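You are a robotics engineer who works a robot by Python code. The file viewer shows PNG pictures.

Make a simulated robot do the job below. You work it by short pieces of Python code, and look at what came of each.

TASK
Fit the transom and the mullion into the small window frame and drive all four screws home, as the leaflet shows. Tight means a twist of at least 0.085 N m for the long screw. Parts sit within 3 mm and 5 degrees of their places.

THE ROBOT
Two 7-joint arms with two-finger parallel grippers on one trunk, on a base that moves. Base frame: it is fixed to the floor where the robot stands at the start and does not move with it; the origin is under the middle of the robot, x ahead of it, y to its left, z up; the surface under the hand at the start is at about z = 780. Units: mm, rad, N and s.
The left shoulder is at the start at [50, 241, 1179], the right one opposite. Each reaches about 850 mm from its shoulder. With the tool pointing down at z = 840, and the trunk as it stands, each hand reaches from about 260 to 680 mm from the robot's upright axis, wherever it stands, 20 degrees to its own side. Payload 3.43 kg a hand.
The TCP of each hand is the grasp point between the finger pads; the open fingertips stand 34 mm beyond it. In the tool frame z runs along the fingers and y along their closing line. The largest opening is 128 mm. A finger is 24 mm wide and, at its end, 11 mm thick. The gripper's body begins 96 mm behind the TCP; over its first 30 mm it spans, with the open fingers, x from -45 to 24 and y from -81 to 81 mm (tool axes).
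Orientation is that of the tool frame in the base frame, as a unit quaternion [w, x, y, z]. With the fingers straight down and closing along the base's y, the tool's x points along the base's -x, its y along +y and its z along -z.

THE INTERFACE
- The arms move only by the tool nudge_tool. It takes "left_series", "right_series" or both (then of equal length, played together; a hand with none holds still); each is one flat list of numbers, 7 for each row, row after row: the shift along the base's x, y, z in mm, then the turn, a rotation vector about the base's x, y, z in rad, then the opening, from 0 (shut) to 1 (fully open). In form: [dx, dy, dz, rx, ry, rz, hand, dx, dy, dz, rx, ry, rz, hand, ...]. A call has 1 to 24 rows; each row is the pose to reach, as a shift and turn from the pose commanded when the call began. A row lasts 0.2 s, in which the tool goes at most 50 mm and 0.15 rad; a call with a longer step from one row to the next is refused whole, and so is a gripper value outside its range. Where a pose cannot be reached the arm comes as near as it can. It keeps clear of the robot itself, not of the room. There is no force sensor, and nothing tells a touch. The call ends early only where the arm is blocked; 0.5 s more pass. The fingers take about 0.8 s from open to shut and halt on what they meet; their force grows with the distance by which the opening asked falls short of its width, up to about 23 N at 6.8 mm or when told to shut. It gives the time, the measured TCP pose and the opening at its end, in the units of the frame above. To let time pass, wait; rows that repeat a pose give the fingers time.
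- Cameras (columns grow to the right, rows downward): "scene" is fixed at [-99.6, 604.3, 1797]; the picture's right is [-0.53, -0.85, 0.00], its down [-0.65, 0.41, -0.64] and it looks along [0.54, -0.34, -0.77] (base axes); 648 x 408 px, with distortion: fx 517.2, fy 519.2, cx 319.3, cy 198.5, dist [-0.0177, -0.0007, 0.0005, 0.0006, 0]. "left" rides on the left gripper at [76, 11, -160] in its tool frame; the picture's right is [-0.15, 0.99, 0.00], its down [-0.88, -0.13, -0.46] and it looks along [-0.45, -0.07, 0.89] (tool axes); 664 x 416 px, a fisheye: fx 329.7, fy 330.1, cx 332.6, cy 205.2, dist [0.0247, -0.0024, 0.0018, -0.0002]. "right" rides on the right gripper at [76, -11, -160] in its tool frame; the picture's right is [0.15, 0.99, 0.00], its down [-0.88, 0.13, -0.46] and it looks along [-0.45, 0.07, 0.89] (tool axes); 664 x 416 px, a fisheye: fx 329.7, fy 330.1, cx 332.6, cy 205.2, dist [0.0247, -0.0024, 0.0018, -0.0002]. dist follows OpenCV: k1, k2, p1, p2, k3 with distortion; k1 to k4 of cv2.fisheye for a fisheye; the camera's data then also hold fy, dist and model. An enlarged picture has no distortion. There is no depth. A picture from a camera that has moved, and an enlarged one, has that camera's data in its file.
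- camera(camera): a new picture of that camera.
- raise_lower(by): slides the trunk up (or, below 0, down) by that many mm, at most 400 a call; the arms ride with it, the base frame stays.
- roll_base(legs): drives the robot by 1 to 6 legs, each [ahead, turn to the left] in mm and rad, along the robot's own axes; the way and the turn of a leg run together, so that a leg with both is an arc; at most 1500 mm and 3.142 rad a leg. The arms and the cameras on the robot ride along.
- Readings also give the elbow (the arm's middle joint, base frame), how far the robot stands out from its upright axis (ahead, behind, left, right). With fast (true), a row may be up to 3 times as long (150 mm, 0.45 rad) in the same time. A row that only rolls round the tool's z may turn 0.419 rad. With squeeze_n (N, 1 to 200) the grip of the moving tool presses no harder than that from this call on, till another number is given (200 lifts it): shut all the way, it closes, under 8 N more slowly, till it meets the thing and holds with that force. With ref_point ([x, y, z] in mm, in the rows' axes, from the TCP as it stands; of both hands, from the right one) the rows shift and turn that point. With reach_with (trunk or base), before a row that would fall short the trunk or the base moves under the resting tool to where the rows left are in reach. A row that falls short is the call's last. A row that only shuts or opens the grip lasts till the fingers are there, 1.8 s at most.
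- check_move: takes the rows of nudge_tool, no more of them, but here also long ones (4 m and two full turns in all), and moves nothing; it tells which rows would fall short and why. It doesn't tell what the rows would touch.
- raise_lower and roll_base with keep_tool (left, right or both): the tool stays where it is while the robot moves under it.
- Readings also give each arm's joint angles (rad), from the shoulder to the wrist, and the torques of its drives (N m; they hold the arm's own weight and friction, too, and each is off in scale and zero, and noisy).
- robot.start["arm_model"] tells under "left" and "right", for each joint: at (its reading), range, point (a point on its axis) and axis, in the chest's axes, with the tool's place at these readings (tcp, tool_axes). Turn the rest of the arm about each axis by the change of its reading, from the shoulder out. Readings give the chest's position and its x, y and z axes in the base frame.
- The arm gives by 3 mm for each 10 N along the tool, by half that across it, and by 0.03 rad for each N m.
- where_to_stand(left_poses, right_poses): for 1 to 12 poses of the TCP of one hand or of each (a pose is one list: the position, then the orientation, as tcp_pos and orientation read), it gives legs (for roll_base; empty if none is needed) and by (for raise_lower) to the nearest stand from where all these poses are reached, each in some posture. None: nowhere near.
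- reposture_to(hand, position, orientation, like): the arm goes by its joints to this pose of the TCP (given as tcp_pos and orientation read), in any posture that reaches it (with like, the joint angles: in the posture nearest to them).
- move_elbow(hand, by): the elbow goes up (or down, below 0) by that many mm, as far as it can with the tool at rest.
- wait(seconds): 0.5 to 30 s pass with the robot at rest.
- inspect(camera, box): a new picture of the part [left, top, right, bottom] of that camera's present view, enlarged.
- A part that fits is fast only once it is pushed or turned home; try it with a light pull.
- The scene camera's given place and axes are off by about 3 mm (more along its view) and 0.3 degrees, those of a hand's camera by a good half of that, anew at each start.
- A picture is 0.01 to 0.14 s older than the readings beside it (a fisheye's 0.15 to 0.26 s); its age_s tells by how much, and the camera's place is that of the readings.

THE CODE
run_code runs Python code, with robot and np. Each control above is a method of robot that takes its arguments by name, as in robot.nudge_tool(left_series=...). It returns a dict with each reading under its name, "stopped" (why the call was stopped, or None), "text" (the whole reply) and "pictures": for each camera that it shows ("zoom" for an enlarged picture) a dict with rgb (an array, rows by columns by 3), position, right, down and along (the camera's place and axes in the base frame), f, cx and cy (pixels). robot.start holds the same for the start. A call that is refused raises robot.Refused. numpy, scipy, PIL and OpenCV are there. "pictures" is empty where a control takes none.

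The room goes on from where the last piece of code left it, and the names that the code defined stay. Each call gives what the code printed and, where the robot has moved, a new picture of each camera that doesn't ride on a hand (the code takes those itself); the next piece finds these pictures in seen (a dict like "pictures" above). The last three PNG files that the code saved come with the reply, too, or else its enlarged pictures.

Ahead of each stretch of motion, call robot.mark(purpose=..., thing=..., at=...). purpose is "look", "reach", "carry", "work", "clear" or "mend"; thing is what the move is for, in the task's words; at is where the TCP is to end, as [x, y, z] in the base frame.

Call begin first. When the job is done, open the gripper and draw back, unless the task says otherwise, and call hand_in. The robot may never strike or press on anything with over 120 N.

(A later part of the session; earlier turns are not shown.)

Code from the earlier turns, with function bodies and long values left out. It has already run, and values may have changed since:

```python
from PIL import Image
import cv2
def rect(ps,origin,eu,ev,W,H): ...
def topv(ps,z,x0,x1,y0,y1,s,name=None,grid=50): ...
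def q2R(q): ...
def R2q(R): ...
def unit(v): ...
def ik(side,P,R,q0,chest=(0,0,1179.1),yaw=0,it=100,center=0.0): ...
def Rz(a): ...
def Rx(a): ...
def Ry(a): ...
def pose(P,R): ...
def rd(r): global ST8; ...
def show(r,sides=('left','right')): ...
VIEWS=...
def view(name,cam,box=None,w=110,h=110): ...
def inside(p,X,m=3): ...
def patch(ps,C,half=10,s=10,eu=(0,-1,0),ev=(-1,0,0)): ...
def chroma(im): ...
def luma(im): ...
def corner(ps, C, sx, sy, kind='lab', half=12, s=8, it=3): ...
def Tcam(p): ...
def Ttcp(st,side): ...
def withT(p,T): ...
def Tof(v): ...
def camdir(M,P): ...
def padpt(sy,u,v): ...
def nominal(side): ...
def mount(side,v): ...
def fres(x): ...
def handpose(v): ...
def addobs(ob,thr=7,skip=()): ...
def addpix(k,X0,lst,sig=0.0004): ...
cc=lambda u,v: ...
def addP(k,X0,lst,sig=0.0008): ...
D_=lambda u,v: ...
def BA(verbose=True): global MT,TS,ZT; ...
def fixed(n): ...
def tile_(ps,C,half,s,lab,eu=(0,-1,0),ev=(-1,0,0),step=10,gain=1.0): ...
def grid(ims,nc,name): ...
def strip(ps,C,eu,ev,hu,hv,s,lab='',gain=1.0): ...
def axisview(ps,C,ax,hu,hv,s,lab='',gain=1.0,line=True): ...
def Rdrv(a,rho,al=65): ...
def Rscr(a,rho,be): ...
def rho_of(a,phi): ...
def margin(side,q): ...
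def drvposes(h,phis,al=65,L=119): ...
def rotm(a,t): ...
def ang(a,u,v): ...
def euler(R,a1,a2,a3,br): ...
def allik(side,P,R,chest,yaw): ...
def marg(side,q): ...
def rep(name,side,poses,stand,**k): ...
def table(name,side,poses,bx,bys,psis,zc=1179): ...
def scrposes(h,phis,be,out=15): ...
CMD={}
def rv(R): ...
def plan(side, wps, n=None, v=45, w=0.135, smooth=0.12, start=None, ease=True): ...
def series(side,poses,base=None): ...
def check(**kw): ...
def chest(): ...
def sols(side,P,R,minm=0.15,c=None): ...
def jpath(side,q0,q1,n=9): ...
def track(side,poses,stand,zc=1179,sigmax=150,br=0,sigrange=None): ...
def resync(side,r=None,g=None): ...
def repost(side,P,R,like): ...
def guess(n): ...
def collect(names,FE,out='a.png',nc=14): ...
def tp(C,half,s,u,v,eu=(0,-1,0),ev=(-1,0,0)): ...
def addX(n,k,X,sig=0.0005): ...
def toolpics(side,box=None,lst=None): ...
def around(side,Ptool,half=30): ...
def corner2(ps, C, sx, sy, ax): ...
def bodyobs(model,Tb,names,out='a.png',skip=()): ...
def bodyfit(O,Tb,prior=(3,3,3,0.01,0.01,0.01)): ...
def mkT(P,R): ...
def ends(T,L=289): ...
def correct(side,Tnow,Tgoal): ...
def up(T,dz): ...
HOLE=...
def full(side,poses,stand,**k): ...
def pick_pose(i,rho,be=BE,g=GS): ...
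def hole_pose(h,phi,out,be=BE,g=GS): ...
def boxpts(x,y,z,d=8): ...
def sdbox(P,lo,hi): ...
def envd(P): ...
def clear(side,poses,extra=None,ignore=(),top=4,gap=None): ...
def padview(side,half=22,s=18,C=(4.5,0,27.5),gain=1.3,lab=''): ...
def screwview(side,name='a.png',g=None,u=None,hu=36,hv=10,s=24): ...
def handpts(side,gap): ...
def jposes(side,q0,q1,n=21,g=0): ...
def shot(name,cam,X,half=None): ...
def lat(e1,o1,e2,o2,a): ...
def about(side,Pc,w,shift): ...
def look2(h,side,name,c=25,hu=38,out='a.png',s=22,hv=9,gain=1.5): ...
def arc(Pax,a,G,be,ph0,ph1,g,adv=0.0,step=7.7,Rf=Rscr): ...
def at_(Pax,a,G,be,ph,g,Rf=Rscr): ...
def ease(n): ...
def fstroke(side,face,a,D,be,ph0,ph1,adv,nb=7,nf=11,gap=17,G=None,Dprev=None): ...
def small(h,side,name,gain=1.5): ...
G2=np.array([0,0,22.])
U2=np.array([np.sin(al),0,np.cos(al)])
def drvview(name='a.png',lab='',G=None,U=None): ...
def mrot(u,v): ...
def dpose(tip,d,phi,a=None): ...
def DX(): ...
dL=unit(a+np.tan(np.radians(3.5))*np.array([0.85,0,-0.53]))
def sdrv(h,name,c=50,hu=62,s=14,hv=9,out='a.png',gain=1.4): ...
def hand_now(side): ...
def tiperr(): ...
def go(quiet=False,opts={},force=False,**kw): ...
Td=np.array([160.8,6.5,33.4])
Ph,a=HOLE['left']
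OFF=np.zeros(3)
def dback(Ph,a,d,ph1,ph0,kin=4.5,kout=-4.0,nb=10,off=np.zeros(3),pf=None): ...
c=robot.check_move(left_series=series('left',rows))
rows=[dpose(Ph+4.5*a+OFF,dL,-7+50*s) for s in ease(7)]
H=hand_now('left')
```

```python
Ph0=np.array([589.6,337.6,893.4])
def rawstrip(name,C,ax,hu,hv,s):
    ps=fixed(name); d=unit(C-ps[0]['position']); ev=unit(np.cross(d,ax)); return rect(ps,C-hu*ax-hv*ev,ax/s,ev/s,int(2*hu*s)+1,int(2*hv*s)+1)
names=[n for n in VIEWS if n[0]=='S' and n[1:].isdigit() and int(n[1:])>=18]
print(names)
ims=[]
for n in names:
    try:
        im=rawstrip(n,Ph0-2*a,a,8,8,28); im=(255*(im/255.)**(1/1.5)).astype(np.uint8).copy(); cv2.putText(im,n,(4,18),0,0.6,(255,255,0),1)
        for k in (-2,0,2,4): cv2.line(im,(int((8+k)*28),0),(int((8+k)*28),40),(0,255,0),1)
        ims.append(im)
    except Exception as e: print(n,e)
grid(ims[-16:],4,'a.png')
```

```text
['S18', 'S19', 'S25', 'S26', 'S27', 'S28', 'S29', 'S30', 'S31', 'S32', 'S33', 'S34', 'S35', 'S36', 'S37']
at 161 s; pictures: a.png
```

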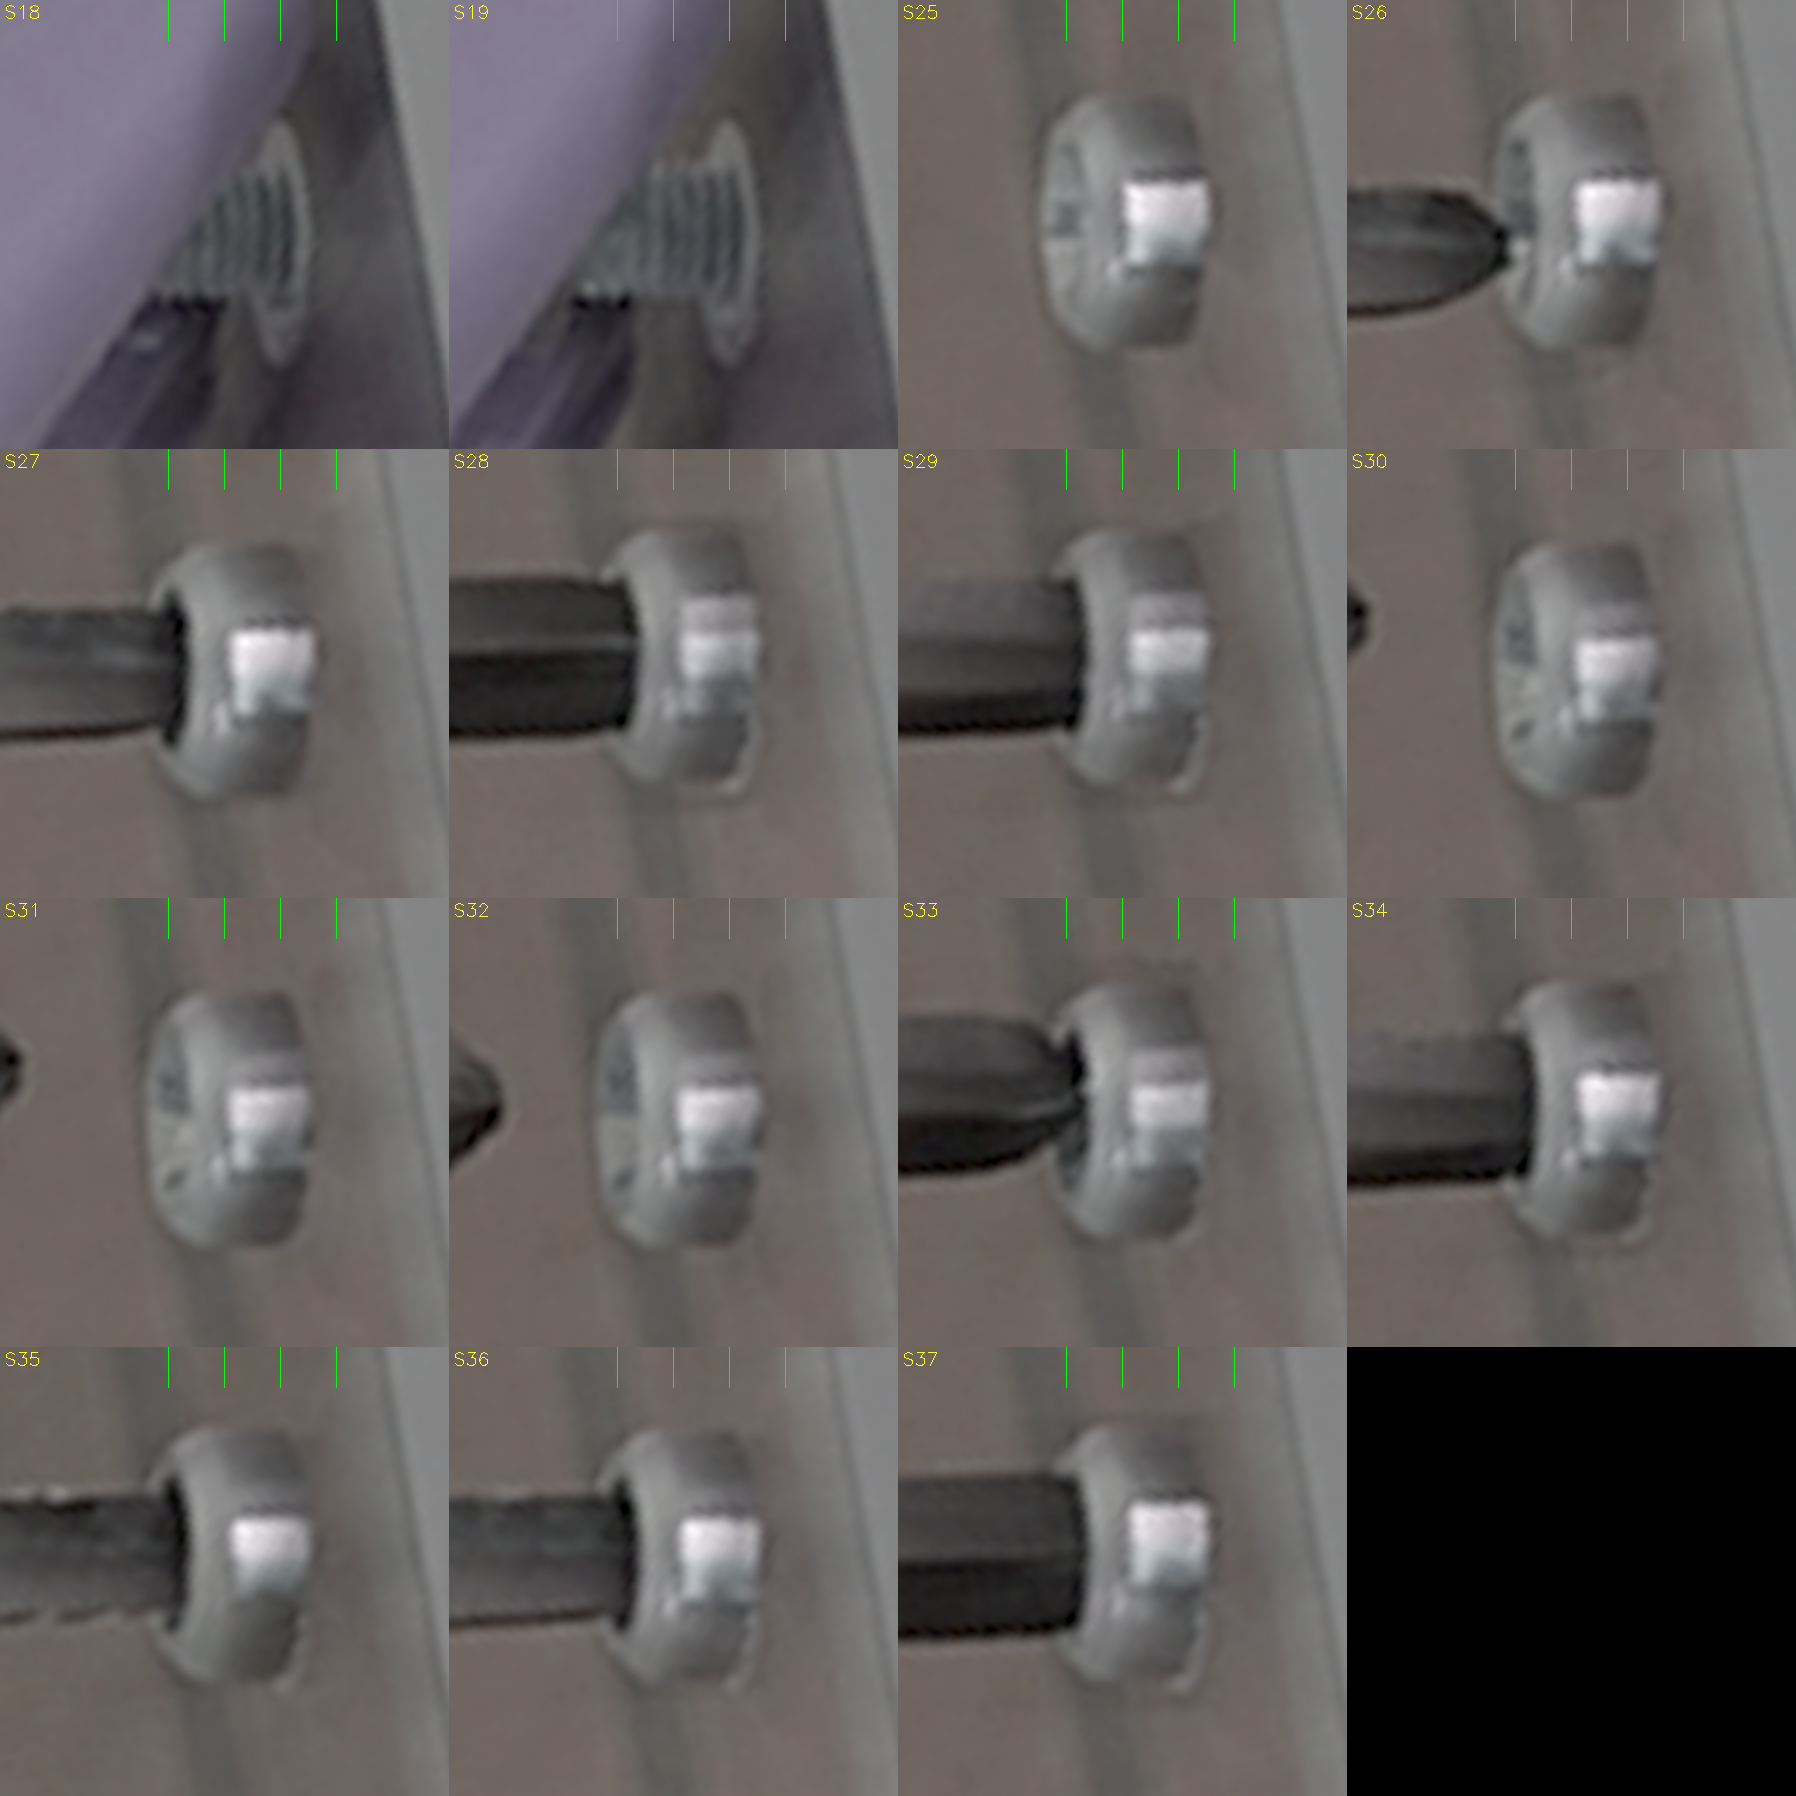

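```python
robot.mark(purpose='work',thing='left screw, with the screwdriver',at=[float(v) for v in dpose(Ph+5*a,dL,61)[0]])
def headim(n,h='left',c=2,s=28):
    P_,a_=HOLE[h]; shot(n,'scene',[P_-c*a_]); im=rawstrip(n,(Ph0 if h=='left' else P_)-c*a_,a_,8,8,s); im=(255*(im/255.)**(1/1.5)).astype(np.uint8).copy(); cv2.putText(im,n,(4,18),0,0.6,(255,255,0),1)
    for k in range(-6,7): cv2.line(im,(im.shape[1]-25-(15 if k==0 else 0),int((8+k)*s)),(im.shape[1],int((8+k)*s)),(0,255,0),1)
    return im
ims=[headim('S37b')]
for i,ph in enumerate((49,55,61)):
    r=go(left=[dpose(Ph+5*a+np.array([0,0,0.6]),dL,ph)]); ims.append(headim('S38_%d'%ph))
grid(ims,4,'a.png')
```

```text
left t 162.1 pos [562.7, 499.5, 915.1] err [-1.6  6.   1. ] [0.0157 0.0124 0.012 ] gap 32.0 q [-0.353, 1.023, 0.41, 1.937, 0.962, -0.913, 1.77] tq [4.59, 7.44, 4.15, 10.53, 2.48, 2.61, 0.01] elbow [90.9, 509.5, 1024.6] chest [76.0, 1.3, 1180.6]
left t 162.7 pos [562.5, 499.2, 912.2] err [-0.3  5.8  0. ] [0.0128 0.0136 0.0081] gap 32.0 q [-0.401, 0.932, 0.45, 1.95, 0.932, -0.801, 1.698] tq [4.17, 7.57, 4.2, 10.79, 2.25, 2.51, 0.12] elbow [71.1, 494.8, 1009.6] chest [76.1, 1.4, 1180.6]
left t 163.4 pos [561.0, 498.8, 911.0] err [-0.6  5.4  0.8] [0.0145 0.0078 0.0082] gap 32.0 q [-0.442, 0.848, 0.468, 1.951, 0.92, -0.667, 1.616] tq [3.76, 7.37, 3.51, 10.94, 1.93, 2.5, 0.16] elbow [57.7, 481.4, 990.7] chest [76.0, 1.3, 1180.6]
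at 163 s; pictures: scene, a.png
```

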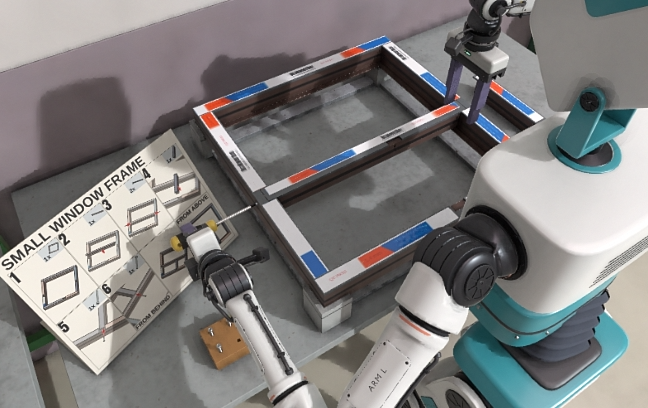

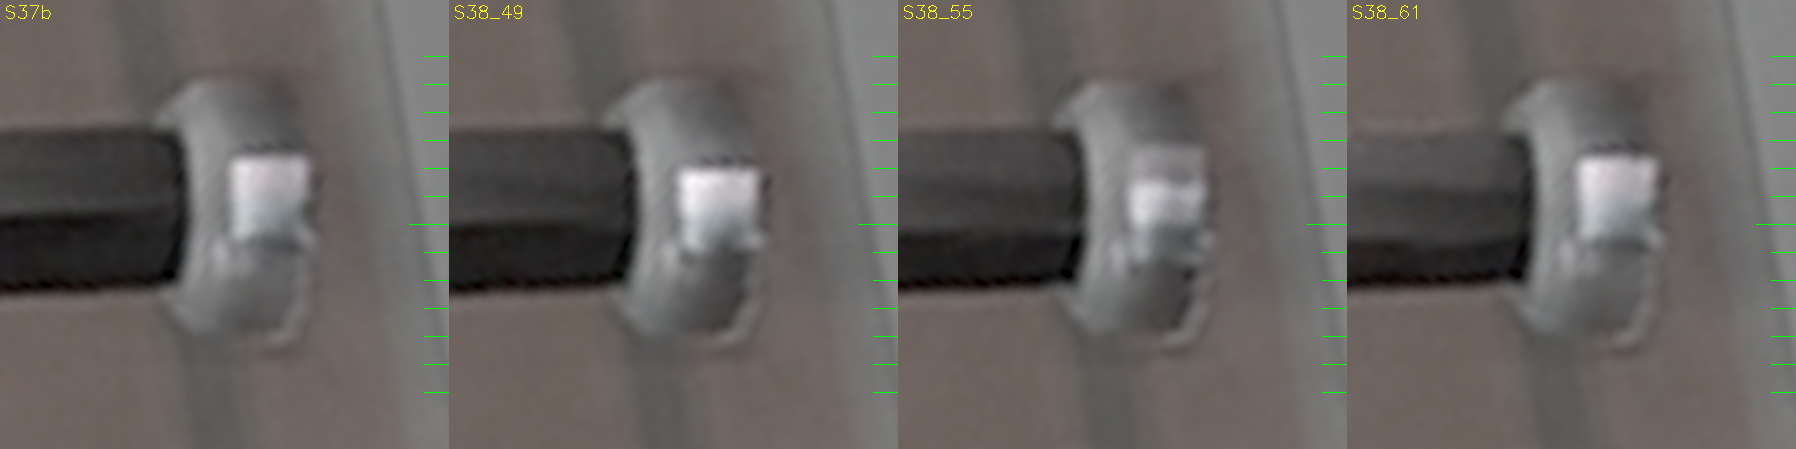

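```python
ims=[]
for n in ['S18','S19','S25','S31','S35','S38_61']:
    ps=fixed(n); im=topv(ps,909.9,555,625,275,345,8,grid=10).copy(); cv2.putText(im,n,(60,550),0,0.7,(255,255,0),2); ims.append(im)
grid(ims,3,'a.png')
```

```text
at 163 s; pictures: a.png
```

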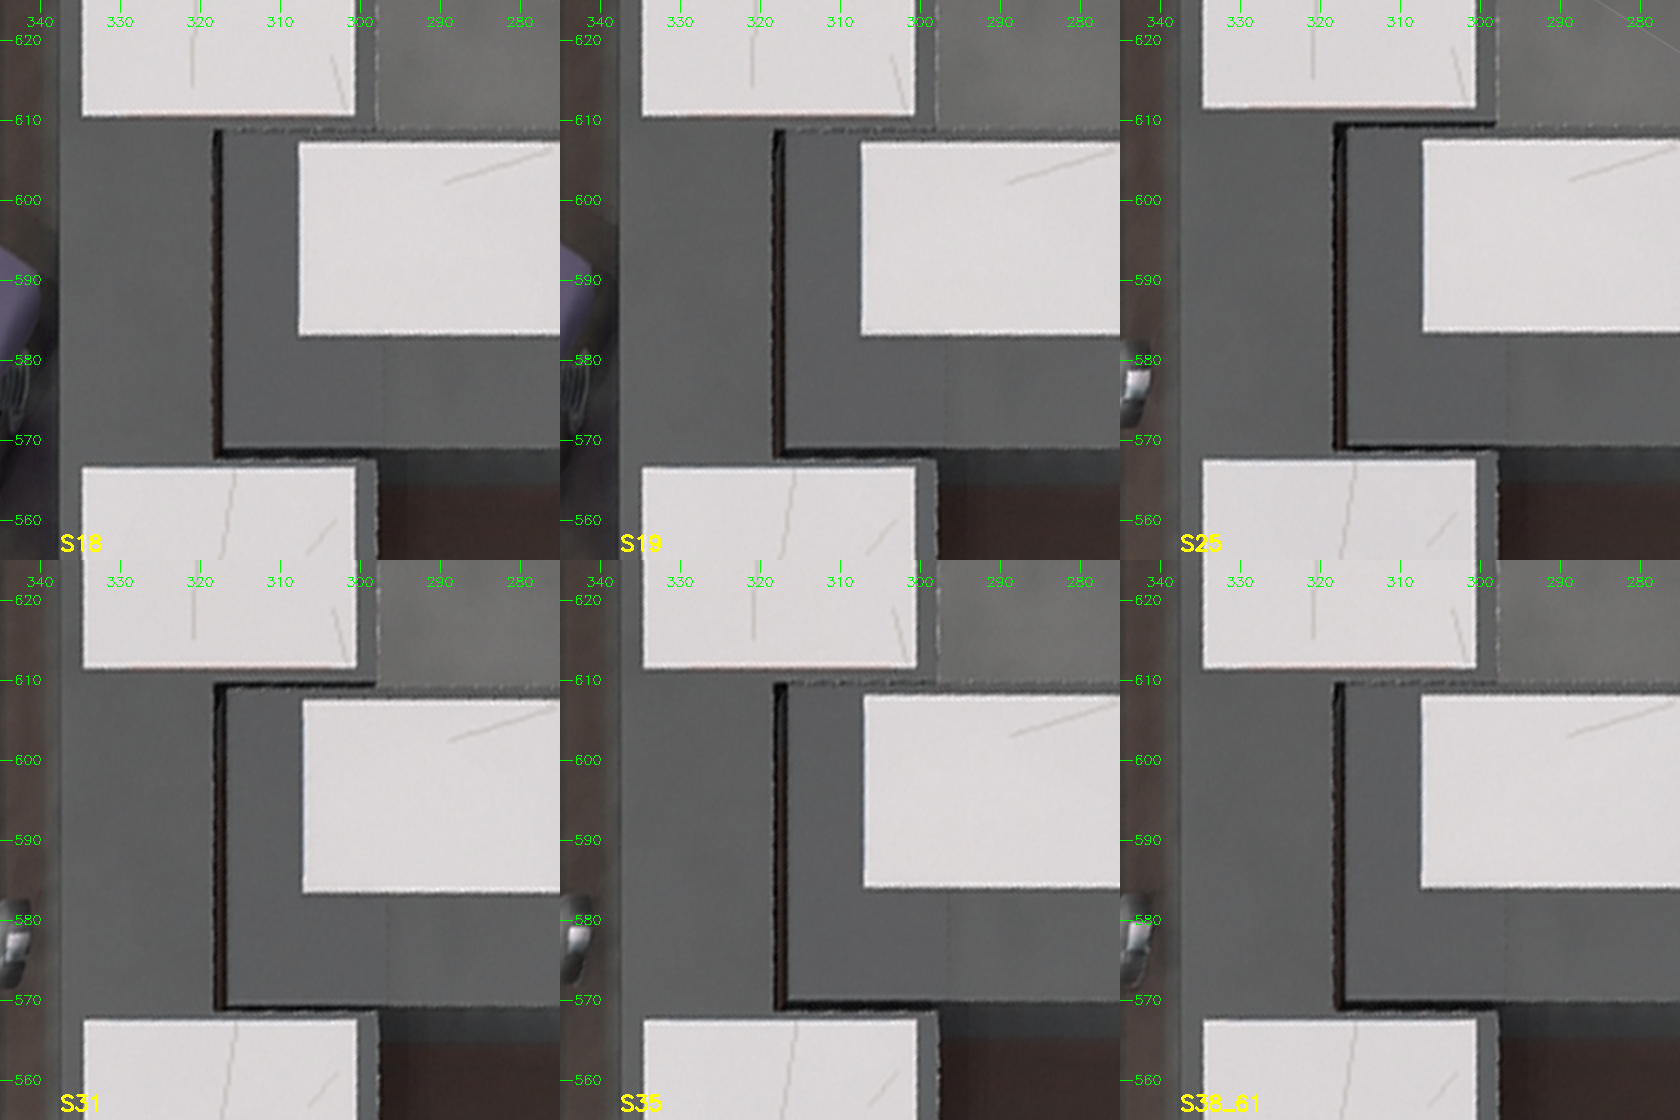

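```python
def edgepos(ps,C,eu,ev,hu=3,hv=8,s=20):
    im=rect(ps,np.array(C,float)-hu*np.array(eu)-hv*np.array(ev),np.array(eu)/s,np.array(ev)/s,int(2*hu*s)+1,int(2*hv*s)+1).astype(float).mean(2).mean(0)
    lo,hi=np.median(im[:12]),np.median(im[-12:]); f=(im-lo)/(hi-lo); k=np.argmax(f>0.5); return (k-1+(0.5-f[k-1])/(f[k]-f[k-1]))/s-hu
def gapL(n):
    ps=fixed(n); t=307.3+edgepos(ps,[595,307.3,909.9],[0,1,0],[1,0,0]); r1=300.6+edgepos(ps,[560,300.6,909.9],[0,1,0],[1,0,0],2,5); r2=300.6+edgepos(ps,[620,300.6,909.9],[0,1,0],[1,0,0],2,5)
    return round(t,2),round((r1+r2)/2,2),round(t-(r1+r2)/2,2)
for n in ['S18','S19','S25','S26','S27','S28','S29','S30','S31','S32','S33','S34','S35','S36','S37','S37b','S38_49','S38_55','S38_61']: print(n,gapL(n))
```

```text
S18 (np.float64(307.65), np.float64(300.69), np.float64(6.96))
S19 (np.float64(307.33), np.float64(300.69), np.float64(6.64))
S25 (np.float64(307.11), np.float64(300.61), np.float64(6.51))
S26 (np.float64(307.01), np.float64(300.5), np.float64(6.51))
S27 (np.float64(307.01), np.float64(300.5), np.float64(6.51))
S28 (np.float64(307.02), np.float64(300.5), np.float64(6.52))
S29 (np.float64(307.02), np.float64(300.5), np.float64(6.52))
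S30 (np.float64(307.13), np.float64(300.5), np.float64(6.63))
S31 (np.float64(307.13), np.float64(300.5), np.float64(6.63))
S32 (np.float64(307.13), np.float64(300.5), np.float64(6.63))
S33 (np.float64(307.02), np.float64(300.5), np.float64(6.52))
S34 (np.float64(307.01), np.float64(300.5), np.float64(6.51))
S35 (np.float64(307.02), np.float64(300.5), np.float64(6.52))
S36 (np.float64(307.04), np.float64(300.5), np.float64(6.54))
S37 (np.float64(307.22), np.float64(300.5), np.float64(6.72))
S37b (np.float64(307.25), np.float64(300.54), np.float64(6.72))
S38_49 (np.float64(307.28), np.float64(300.54), np.float64(6.75))
S38_55 (np.float64(307.3), np.float64(300.54), np.float64(6.77))
S38_61 (np.float64(307.33), np.float64(300.54), np.float64(6.8))
at 163 s; pictures: none, as the robot has not moved
```

```python
OFF=np.array([0,0,0.5])
robot.mark(purpose='work',thing='left screw, with the screwdriver',at=[float(v) for v in dpose(Ph+5*a,dL,86)[0]])
rows=[dpose(Ph+4.5*a+OFF,dL,61+25*s) for s in ease(4)]
r=go(left=rows); ims=[headim('S39')]; print(gapL('S39'))
rows=dback(Ph,a,dL,86,-10,off=OFF)
r=go(left=rows,opts=dict(fast=True)); ims.append(headim('S40',c=6)); print(gapL('S40'))
grid(ims,4,'a.png'); e2=sdrv('left','S40b',c=10,hu=20,s=30,hv=9,out='b.png')
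```

```text
left t 164.6 pos [558.7, 499.0, 900.4] err [-0.2  4.9 -0.2] [0.0062 0.0082 0.0106] gap 32.1 q [-0.609, 0.951, 0.215, 1.78, 1.164, 0.243, 1.374] tq [3.1, 7.08, 4.5, 10.82, -0.45, 1.34, 0.07] elbow [39.8, 495.9, 1024.0] chest [74.9, 1.2, 1178.3]
(np.float64(307.45), np.float64(300.54), np.float64(6.91))
left t 167.9 pos [581.6, 502.7, 922.5] err [-2.6  7.9  0.7] [0.0131 0.0051 0.0111] gap 32.2 q [1.061, 0.846, -0.609, 1.004, 0.988, -1.951, 1.6] tq [11.07, -1.98, 5.0, 6.28, 2.78, -0.63, -0.29] elbow [321.7, 467.7, 1091.7] chest [75.8, 1.2, 1181.4]
(np.float64(307.6), np.float64(300.59), np.float64(7.01))
at 168 s; pictures: scene, a.png, b.png
```

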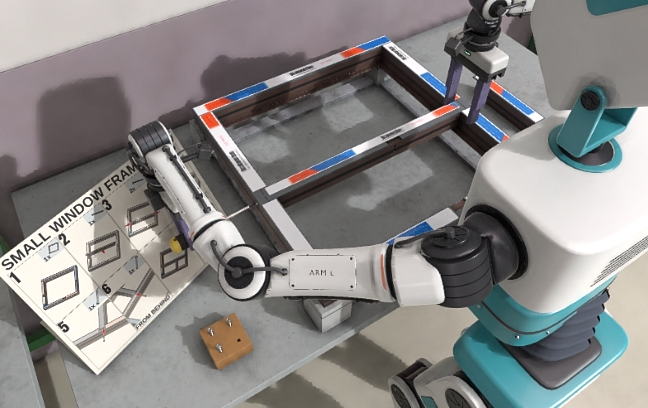

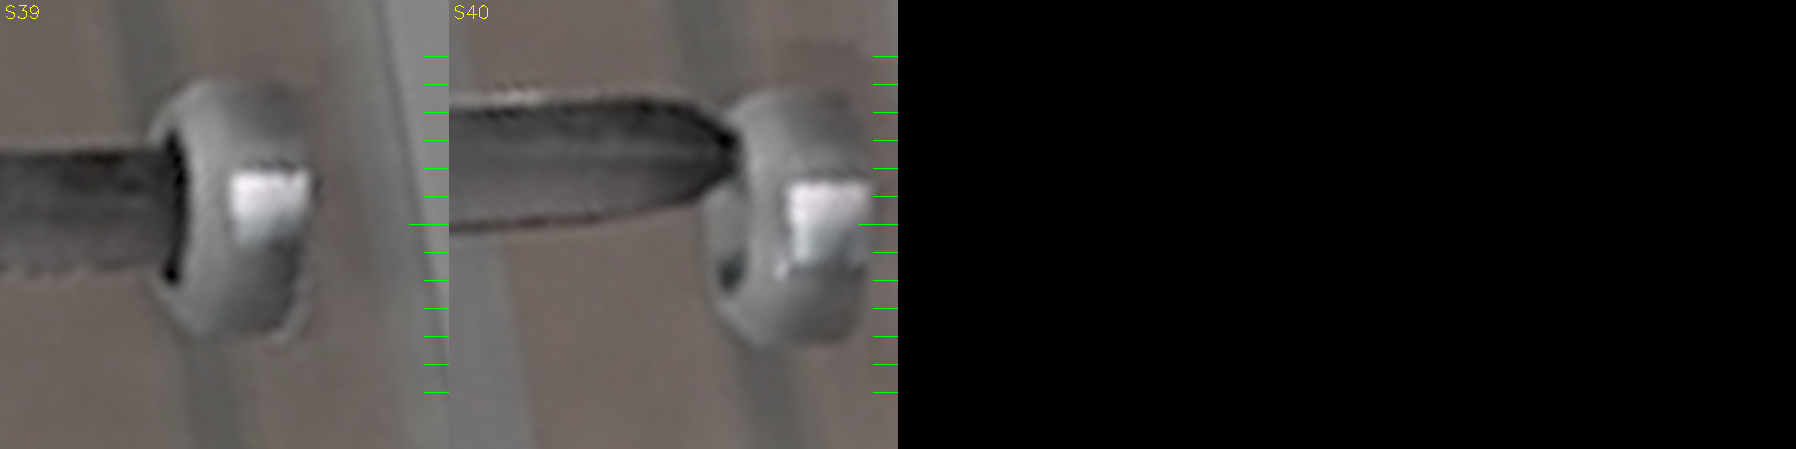

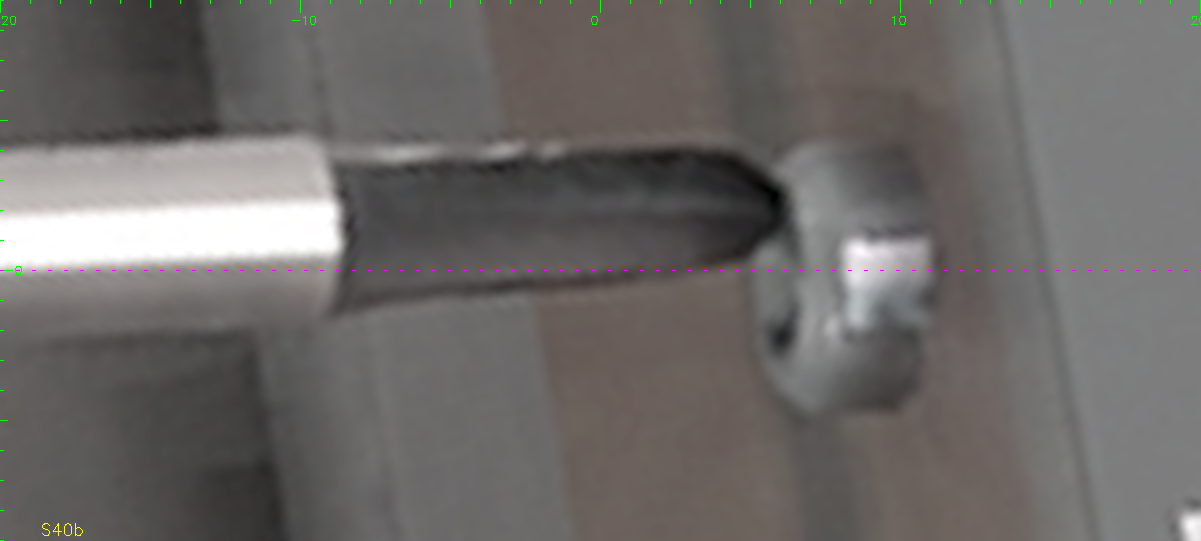

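```python
def drvmeas(side='left',name=None,lab=''):
    ps=toolpics(side,lst=[around(side,G2+k*U2,50) for k in (-28,45)])
    C=G2+30*U2; d=unit(C-ps[0]['position']); ev=unit(np.cross(d,U2)); s=16; hu,hv=84,24
    out=[]
    ims=[rect([p],C-hu*U2-hv*ev,U2/s,ev/s,2*hu*s+1,2*hv*s+1).astype(float) for p in ps]
    def yel(im): return ((im[...,0]+im[...,1])/2-im[...,2])/(im.sum(2)/3+8)
    def span(im,s0,s1):
        y=yel(im)[:,int((s0+hu)*s):int((s1+hu)*s)].mean(1); th=0.5*(np.percentile(y,75)*0.8+np.median(np.r_[y[:30],y[-30:]])); k=np.where(y>th)[0]; k0,k1=k[0],k[-1]
        t=(k0-1+(th-y[k0-1])/(y[k0]-y[k0-1]))/s-hv; b=(k1+(y[k1]-th)/(y[k1]-y[k1+1]))/s-hv; return (t+b)/2,b-t
    vb,wb=span(ims[0],-69,-66); vc,wc=span(ims[1],18,22)
    # hang hole centre, ends
    y=yel(ims[0]); g=ims[0].mean(2)
    row=y[int((vb+hv-2)*s):int((vb+hv+2)*s)].mean(0); th=0.25; k=np.argmax(row>th); sb=(k-1+(th-row[k-1])/(row[k]-row[k-1]))/s-hu
    row=yel(ims[1])[int((vc+hv-3)*s):int((vc+hv+3)*s)].mean(0); k0=int((hu-3)*s); k=k0+np.argmax(row[k0:]>th); sc=(k-1+(th-row[k-1])/(row[k]-row[k-1]))/s-hu
    slope=(vc-vb)/87.5; ty=vc+slope*111
    if name:
        im=strip(ps,C,U2,ev,84,24,10,lab,1.5); Image.fromarray(im).save(name)
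    return dict(ty=round(ty,2),slope=round(slope,4),vb=round(vb,2),vc=round(vc,2),wb=round(wb,2),wc=round(wc,2),sb=round(sb,2),sc=round(sc,2))
m=drvmeas(name='b.png'); print({k:float(v) for k,v in m.items()})
H=hand_now('left'); R=H[:3,:3]; print('model tip',R@Td+H[:3,3]-Ph,'e2 comp',(R@Td+H[:3,3]-Ph)@e2,'e2 in tool',R.T@e2, tiperr())
```

```text
{'ty': 4.3, 'slope': 0.0262, 'vb': -0.89, 'vc': 1.4, 'wb': 30.97, 'wc': 26.35, 'sb': -76.69, 'sc': 2.08}
model tip [-0.9805  3.7704 -1.9081] e2 comp 1.9362396373450919 e2 in tool [-0.0959  0.7075  0.7002] [-0.9859  8.2704 -2.4081]
at 168 s; pictures: b.png
```

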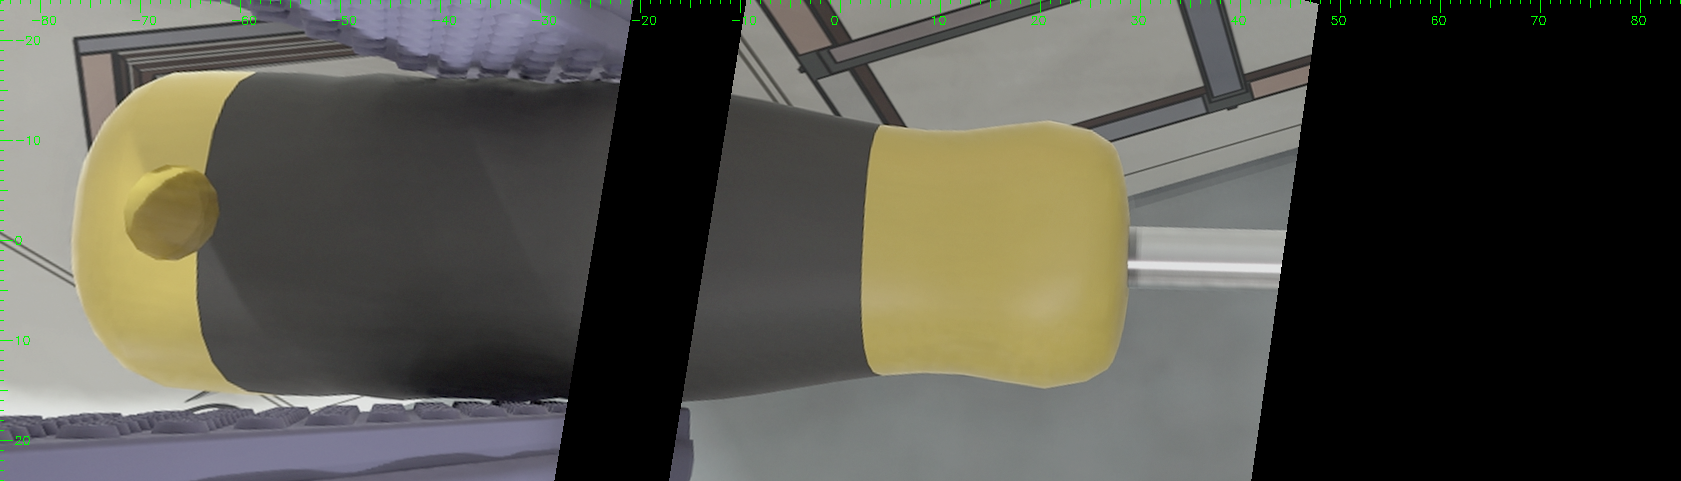

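```python
Td=np.array([160.9,4.3,29.6]); Ud=unit([0.9985,0.026,0.043]); OFF=np.array([0.3,0,0.3])
P,R,_=CMD['left']; tip0=P+R@Td-Ph; print(tip0)
lat0=tip0-a*(tip0@a)
rows=[dpose(Ph-3.5*a+lat0*0.8,dL,-8),dpose(Ph-4.5*a+OFF,dL,-11),dpose(Ph-0.5*a+OFF,dL,-10),dpose(Ph+3.5*a+OFF,dL,-7)]
robot.mark(purpose='work',thing='left screw, with the screwdriver',at=[float(v) for v in rows[-1][0]])
r=go(left=rows)
e2=sdrv('left','S41',c=10,hu=20,s=30,hv=9,out='a.png'); print(gapL('S41'))
H=hand_now('left'); R=H[:3,:3]; print('model tip',R@Td+H[:3,3]-Ph,'e2 comp',(R@Td+H[:3,3]-Ph)@e2, tiperr())
```

```text
[ 2.6327 -4.2342  4.0095]
left t 169.0 pos [583.6, 498.4, 922.2] err [-1.2  3.3  0.8] [0.0057 0.0031 0.0095] gap 31.8 q [1.065, 0.84, -0.616, 1.011, 0.977, -1.953, 1.59] tq [11.36, 1.11, 5.08, 4.89, 1.15, -0.64, -0.29] elbow [321.6, 465.5, 1090.3] chest [76.0, 0.8, 1181.2]
(np.float64(307.45), np.float64(300.5), np.float64(6.95))
model tip [ 0.3073  0.8955 -0.1527] e2 comp -0.15158657953297405 [ 0.0031  4.3955 -0.4527]
at 169 s; pictures: scene, a.png
```

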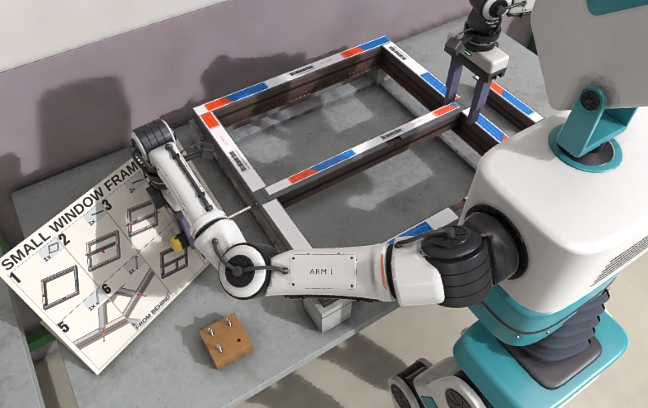

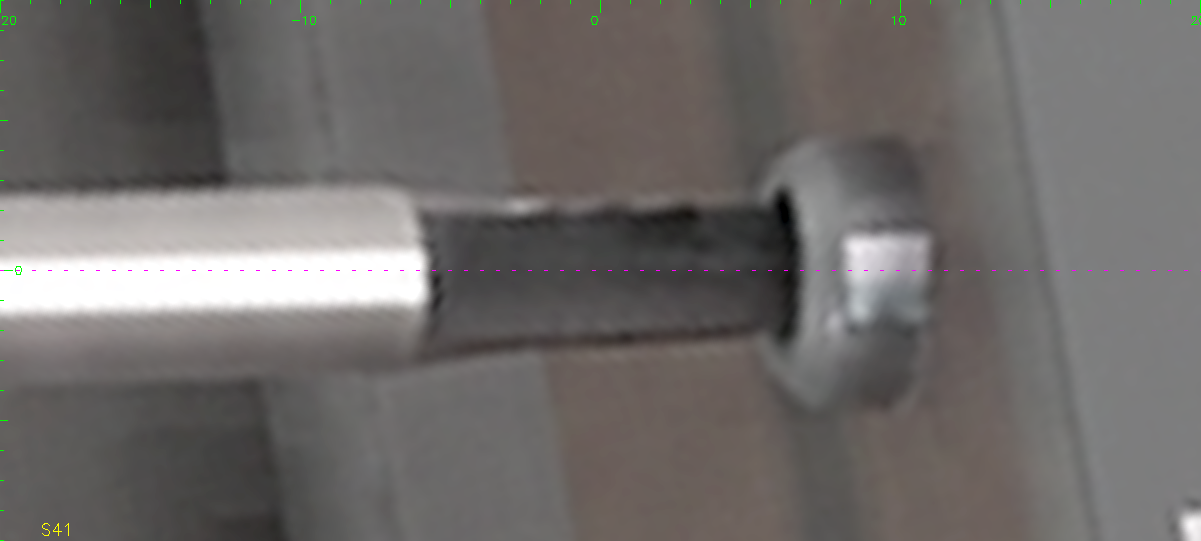

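```python
def dturn(Ph,a,d,ph0,ph1,k=3.5,n=12,ff=0.7,pf=None):
    pf=pf or dpose; out=[]
    for s in ease(n):
        P,R,g=pf(Ph+k*a,d,ph0+(ph1-ph0)*s); out.append((P-ff*R[:,2],R,g))
    return out
rows=dturn(Ph,a,dL,-7,86)
robot.mark(purpose='work',thing='left screw, with the screwdriver',at=[float(v) for v in rows[-1][0]])
r=go(left=rows)
e2=sdrv('left','S42',c=10,hu=20,s=30,hv=9,out='a.png'); print(gapL('S42'))
H=hand_now('left'); R=H[:3,:3]; print('model tip',R@Td+H[:3,3]-Ph,'in tool',R.T@(R@Td+H[:3,3]-Ph), tiperr())
m=drvmeas(name='b.png'); print({k:float(v) for k,v in m.items()})
```

```text
left t 172.2 pos [558.6, 499.1, 899.8] err [ 0.3  4.7 -0.5] [-0.0044  0.0044  0.0181] gap 31.7 q [-0.578, 0.873, 0.246, 1.796, 1.154, 0.178, 1.318] tq [2.7, 6.83, 3.86, 9.64, -0.35, 0.75, -0.14] elbow [34.2, 482.9, 1001.2] chest [75.2, 0.9, 1178.1]
(np.float64(307.82), np.float64(300.5), np.float64(7.32))
model tip [ 1.743   1.6072 -0.0322] in tool [-1.5587 -0.1031  1.7838] [ 2.437   5.1157 -0.0808]
{'ty': 3.32, 'slope': 0.0208, 'vb': -0.8, 'vc': 1.02, 'wb': 30.63, 'wc': 25.96, 'sb': -76.3, 'sc': 1.92}
at 172 s; pictures: scene, a.png, b.png
```

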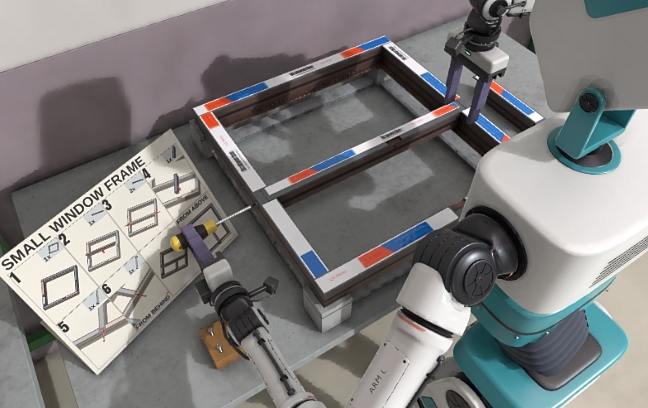

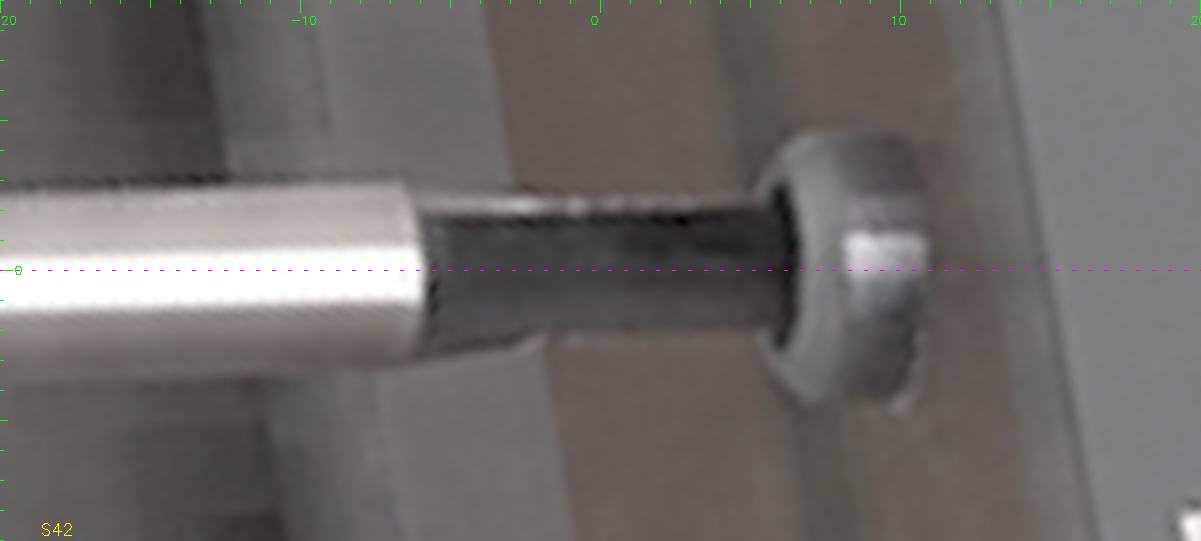

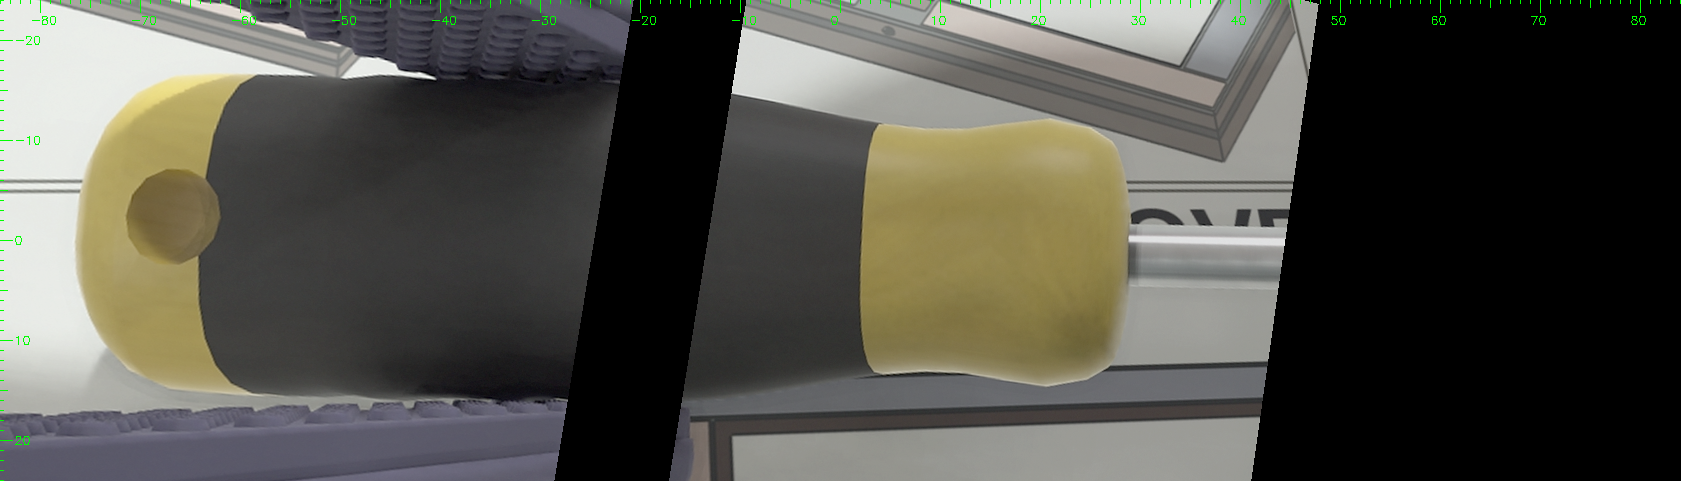

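```python
Td=np.array([160.7,3.5,28.1]); Ud=unit([0.999,0.0208,0.034])
rows=dback(Ph,a,dL,86,-10,kin=3.5,kout=-4.5,off=OFF)
robot.mark(purpose='work',thing='left screw, with the screwdriver',at=[float(v) for v in rows[-1][0]])
r=go(left=rows,opts=dict(fast=True))
e2=sdrv('left','S43',c=10,hu=20,s=30,hv=9,out='a.png'); print(gapL('S43'))
H=hand_now('left'); R=H[:3,:3]; print('model tip',R@Td+H[:3,3]-Ph,'in tool',R.T@(R@Td+H[:3,3]-Ph), tiperr())
```

```text
left t 175.4 pos [582.5, 500.1, 921.7] err [-2.3  5.5  0.3] [0.0052 0.0053 0.0067] gap 31.7 q [1.059, 0.822, -0.579, 1.009, 0.934, -1.976, 1.576] tq [11.44, 0.03, 4.91, 5.39, 1.72, -0.31, -0.13] elbow [322.5, 462.4, 1085.6] chest [75.2, 0.8, 1178.5]
(np.float64(307.85), np.float64(300.5), np.float64(7.35))
model tip [-0.3844  1.7376  0.0933] in tool [-1.7646  0.2431 -0.0512] [-0.6886  5.2376 -0.2067]
at 175 s; pictures: scene, a.png
```

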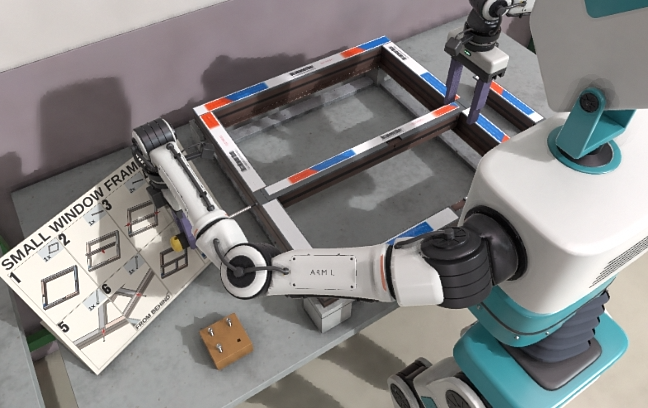

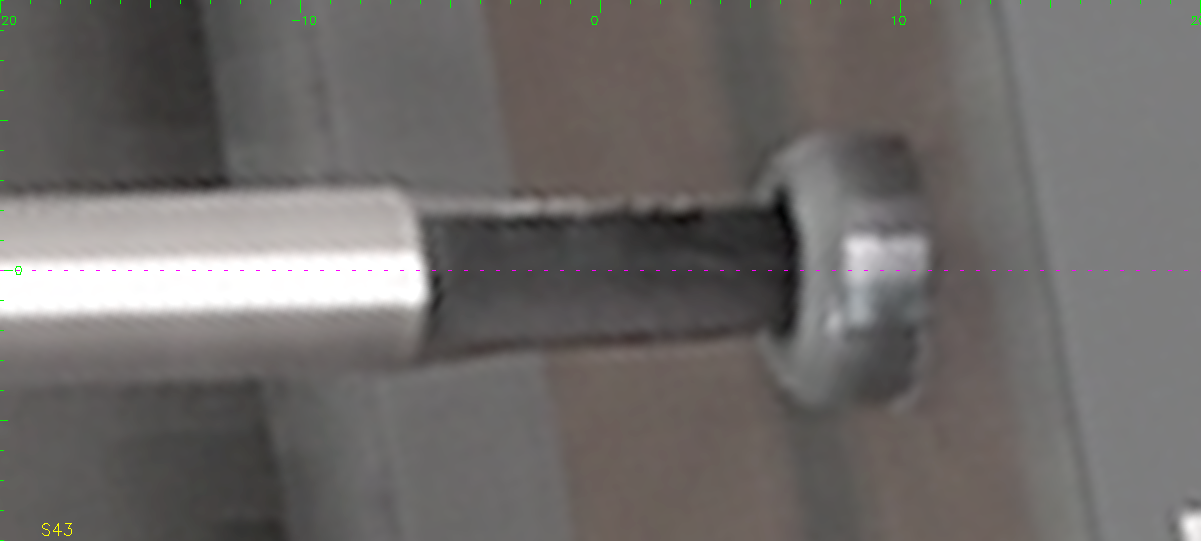

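```python
robot.mark(purpose='work',thing='left screw, with the screwdriver',at=[float(v) for v in dturn(Ph,a,dL,40,86)[-1][0]])
g0=gapL('S43')[2]
r=go(left=dturn(Ph,a,dL,-7,40,n=6+1)); ims=[headim('S44',c=6)]; g1=gapL('S44')[2]; print(g0,g1)
if g1-g0>0.13:
    r=go(left=dturn(Ph,a,dL,40,86,n=7)); ims.append(headim('S45',c=6)); print(gapL('S45'))
e2=sdrv('left','S45b',c=10,hu=20,s=30,hv=9,out='a.png')
H=hand_now('left'); R=H[:3,:3]; print('model tip',R@Td+H[:3,3]-Ph,'in tool',R.T@(R@Td+H[:3,3]-Ph), tiperr())
m=drvmeas(name='b.png'); print({k:float(v) for k,v in m.items()})
```

```text
left t 177.4 pos [565.2, 497.9, 915.1] err [-1.6  4.1 -1.5] [0.0057 0.0034 0.0141] gap 31.7 q [0.023, 1.696, -0.391, 1.89, 1.152, -0.56, 2.215] tq [5.98, 8.38, 8.52, 4.23, 0.33, 2.4, -0.12] elbow [144.3, 550.7, 1209.5] chest [75.7, 0.6, 1179.7]
7.35 7.45
model tip [ 0.3046  1.377  -1.5929] in tool [-1.3591  0.7198  1.4701] [ 0.7504  4.8945 -2.1288]
{'ty': 2.19, 'slope': 0.0136, 'vb': -0.5, 'vc': 0.69, 'wb': 30.22, 'wc': 26.25, 'sb': -76.02, 'sc': 1.75}
at 177 s; pictures: scene, a.png, b.png
```

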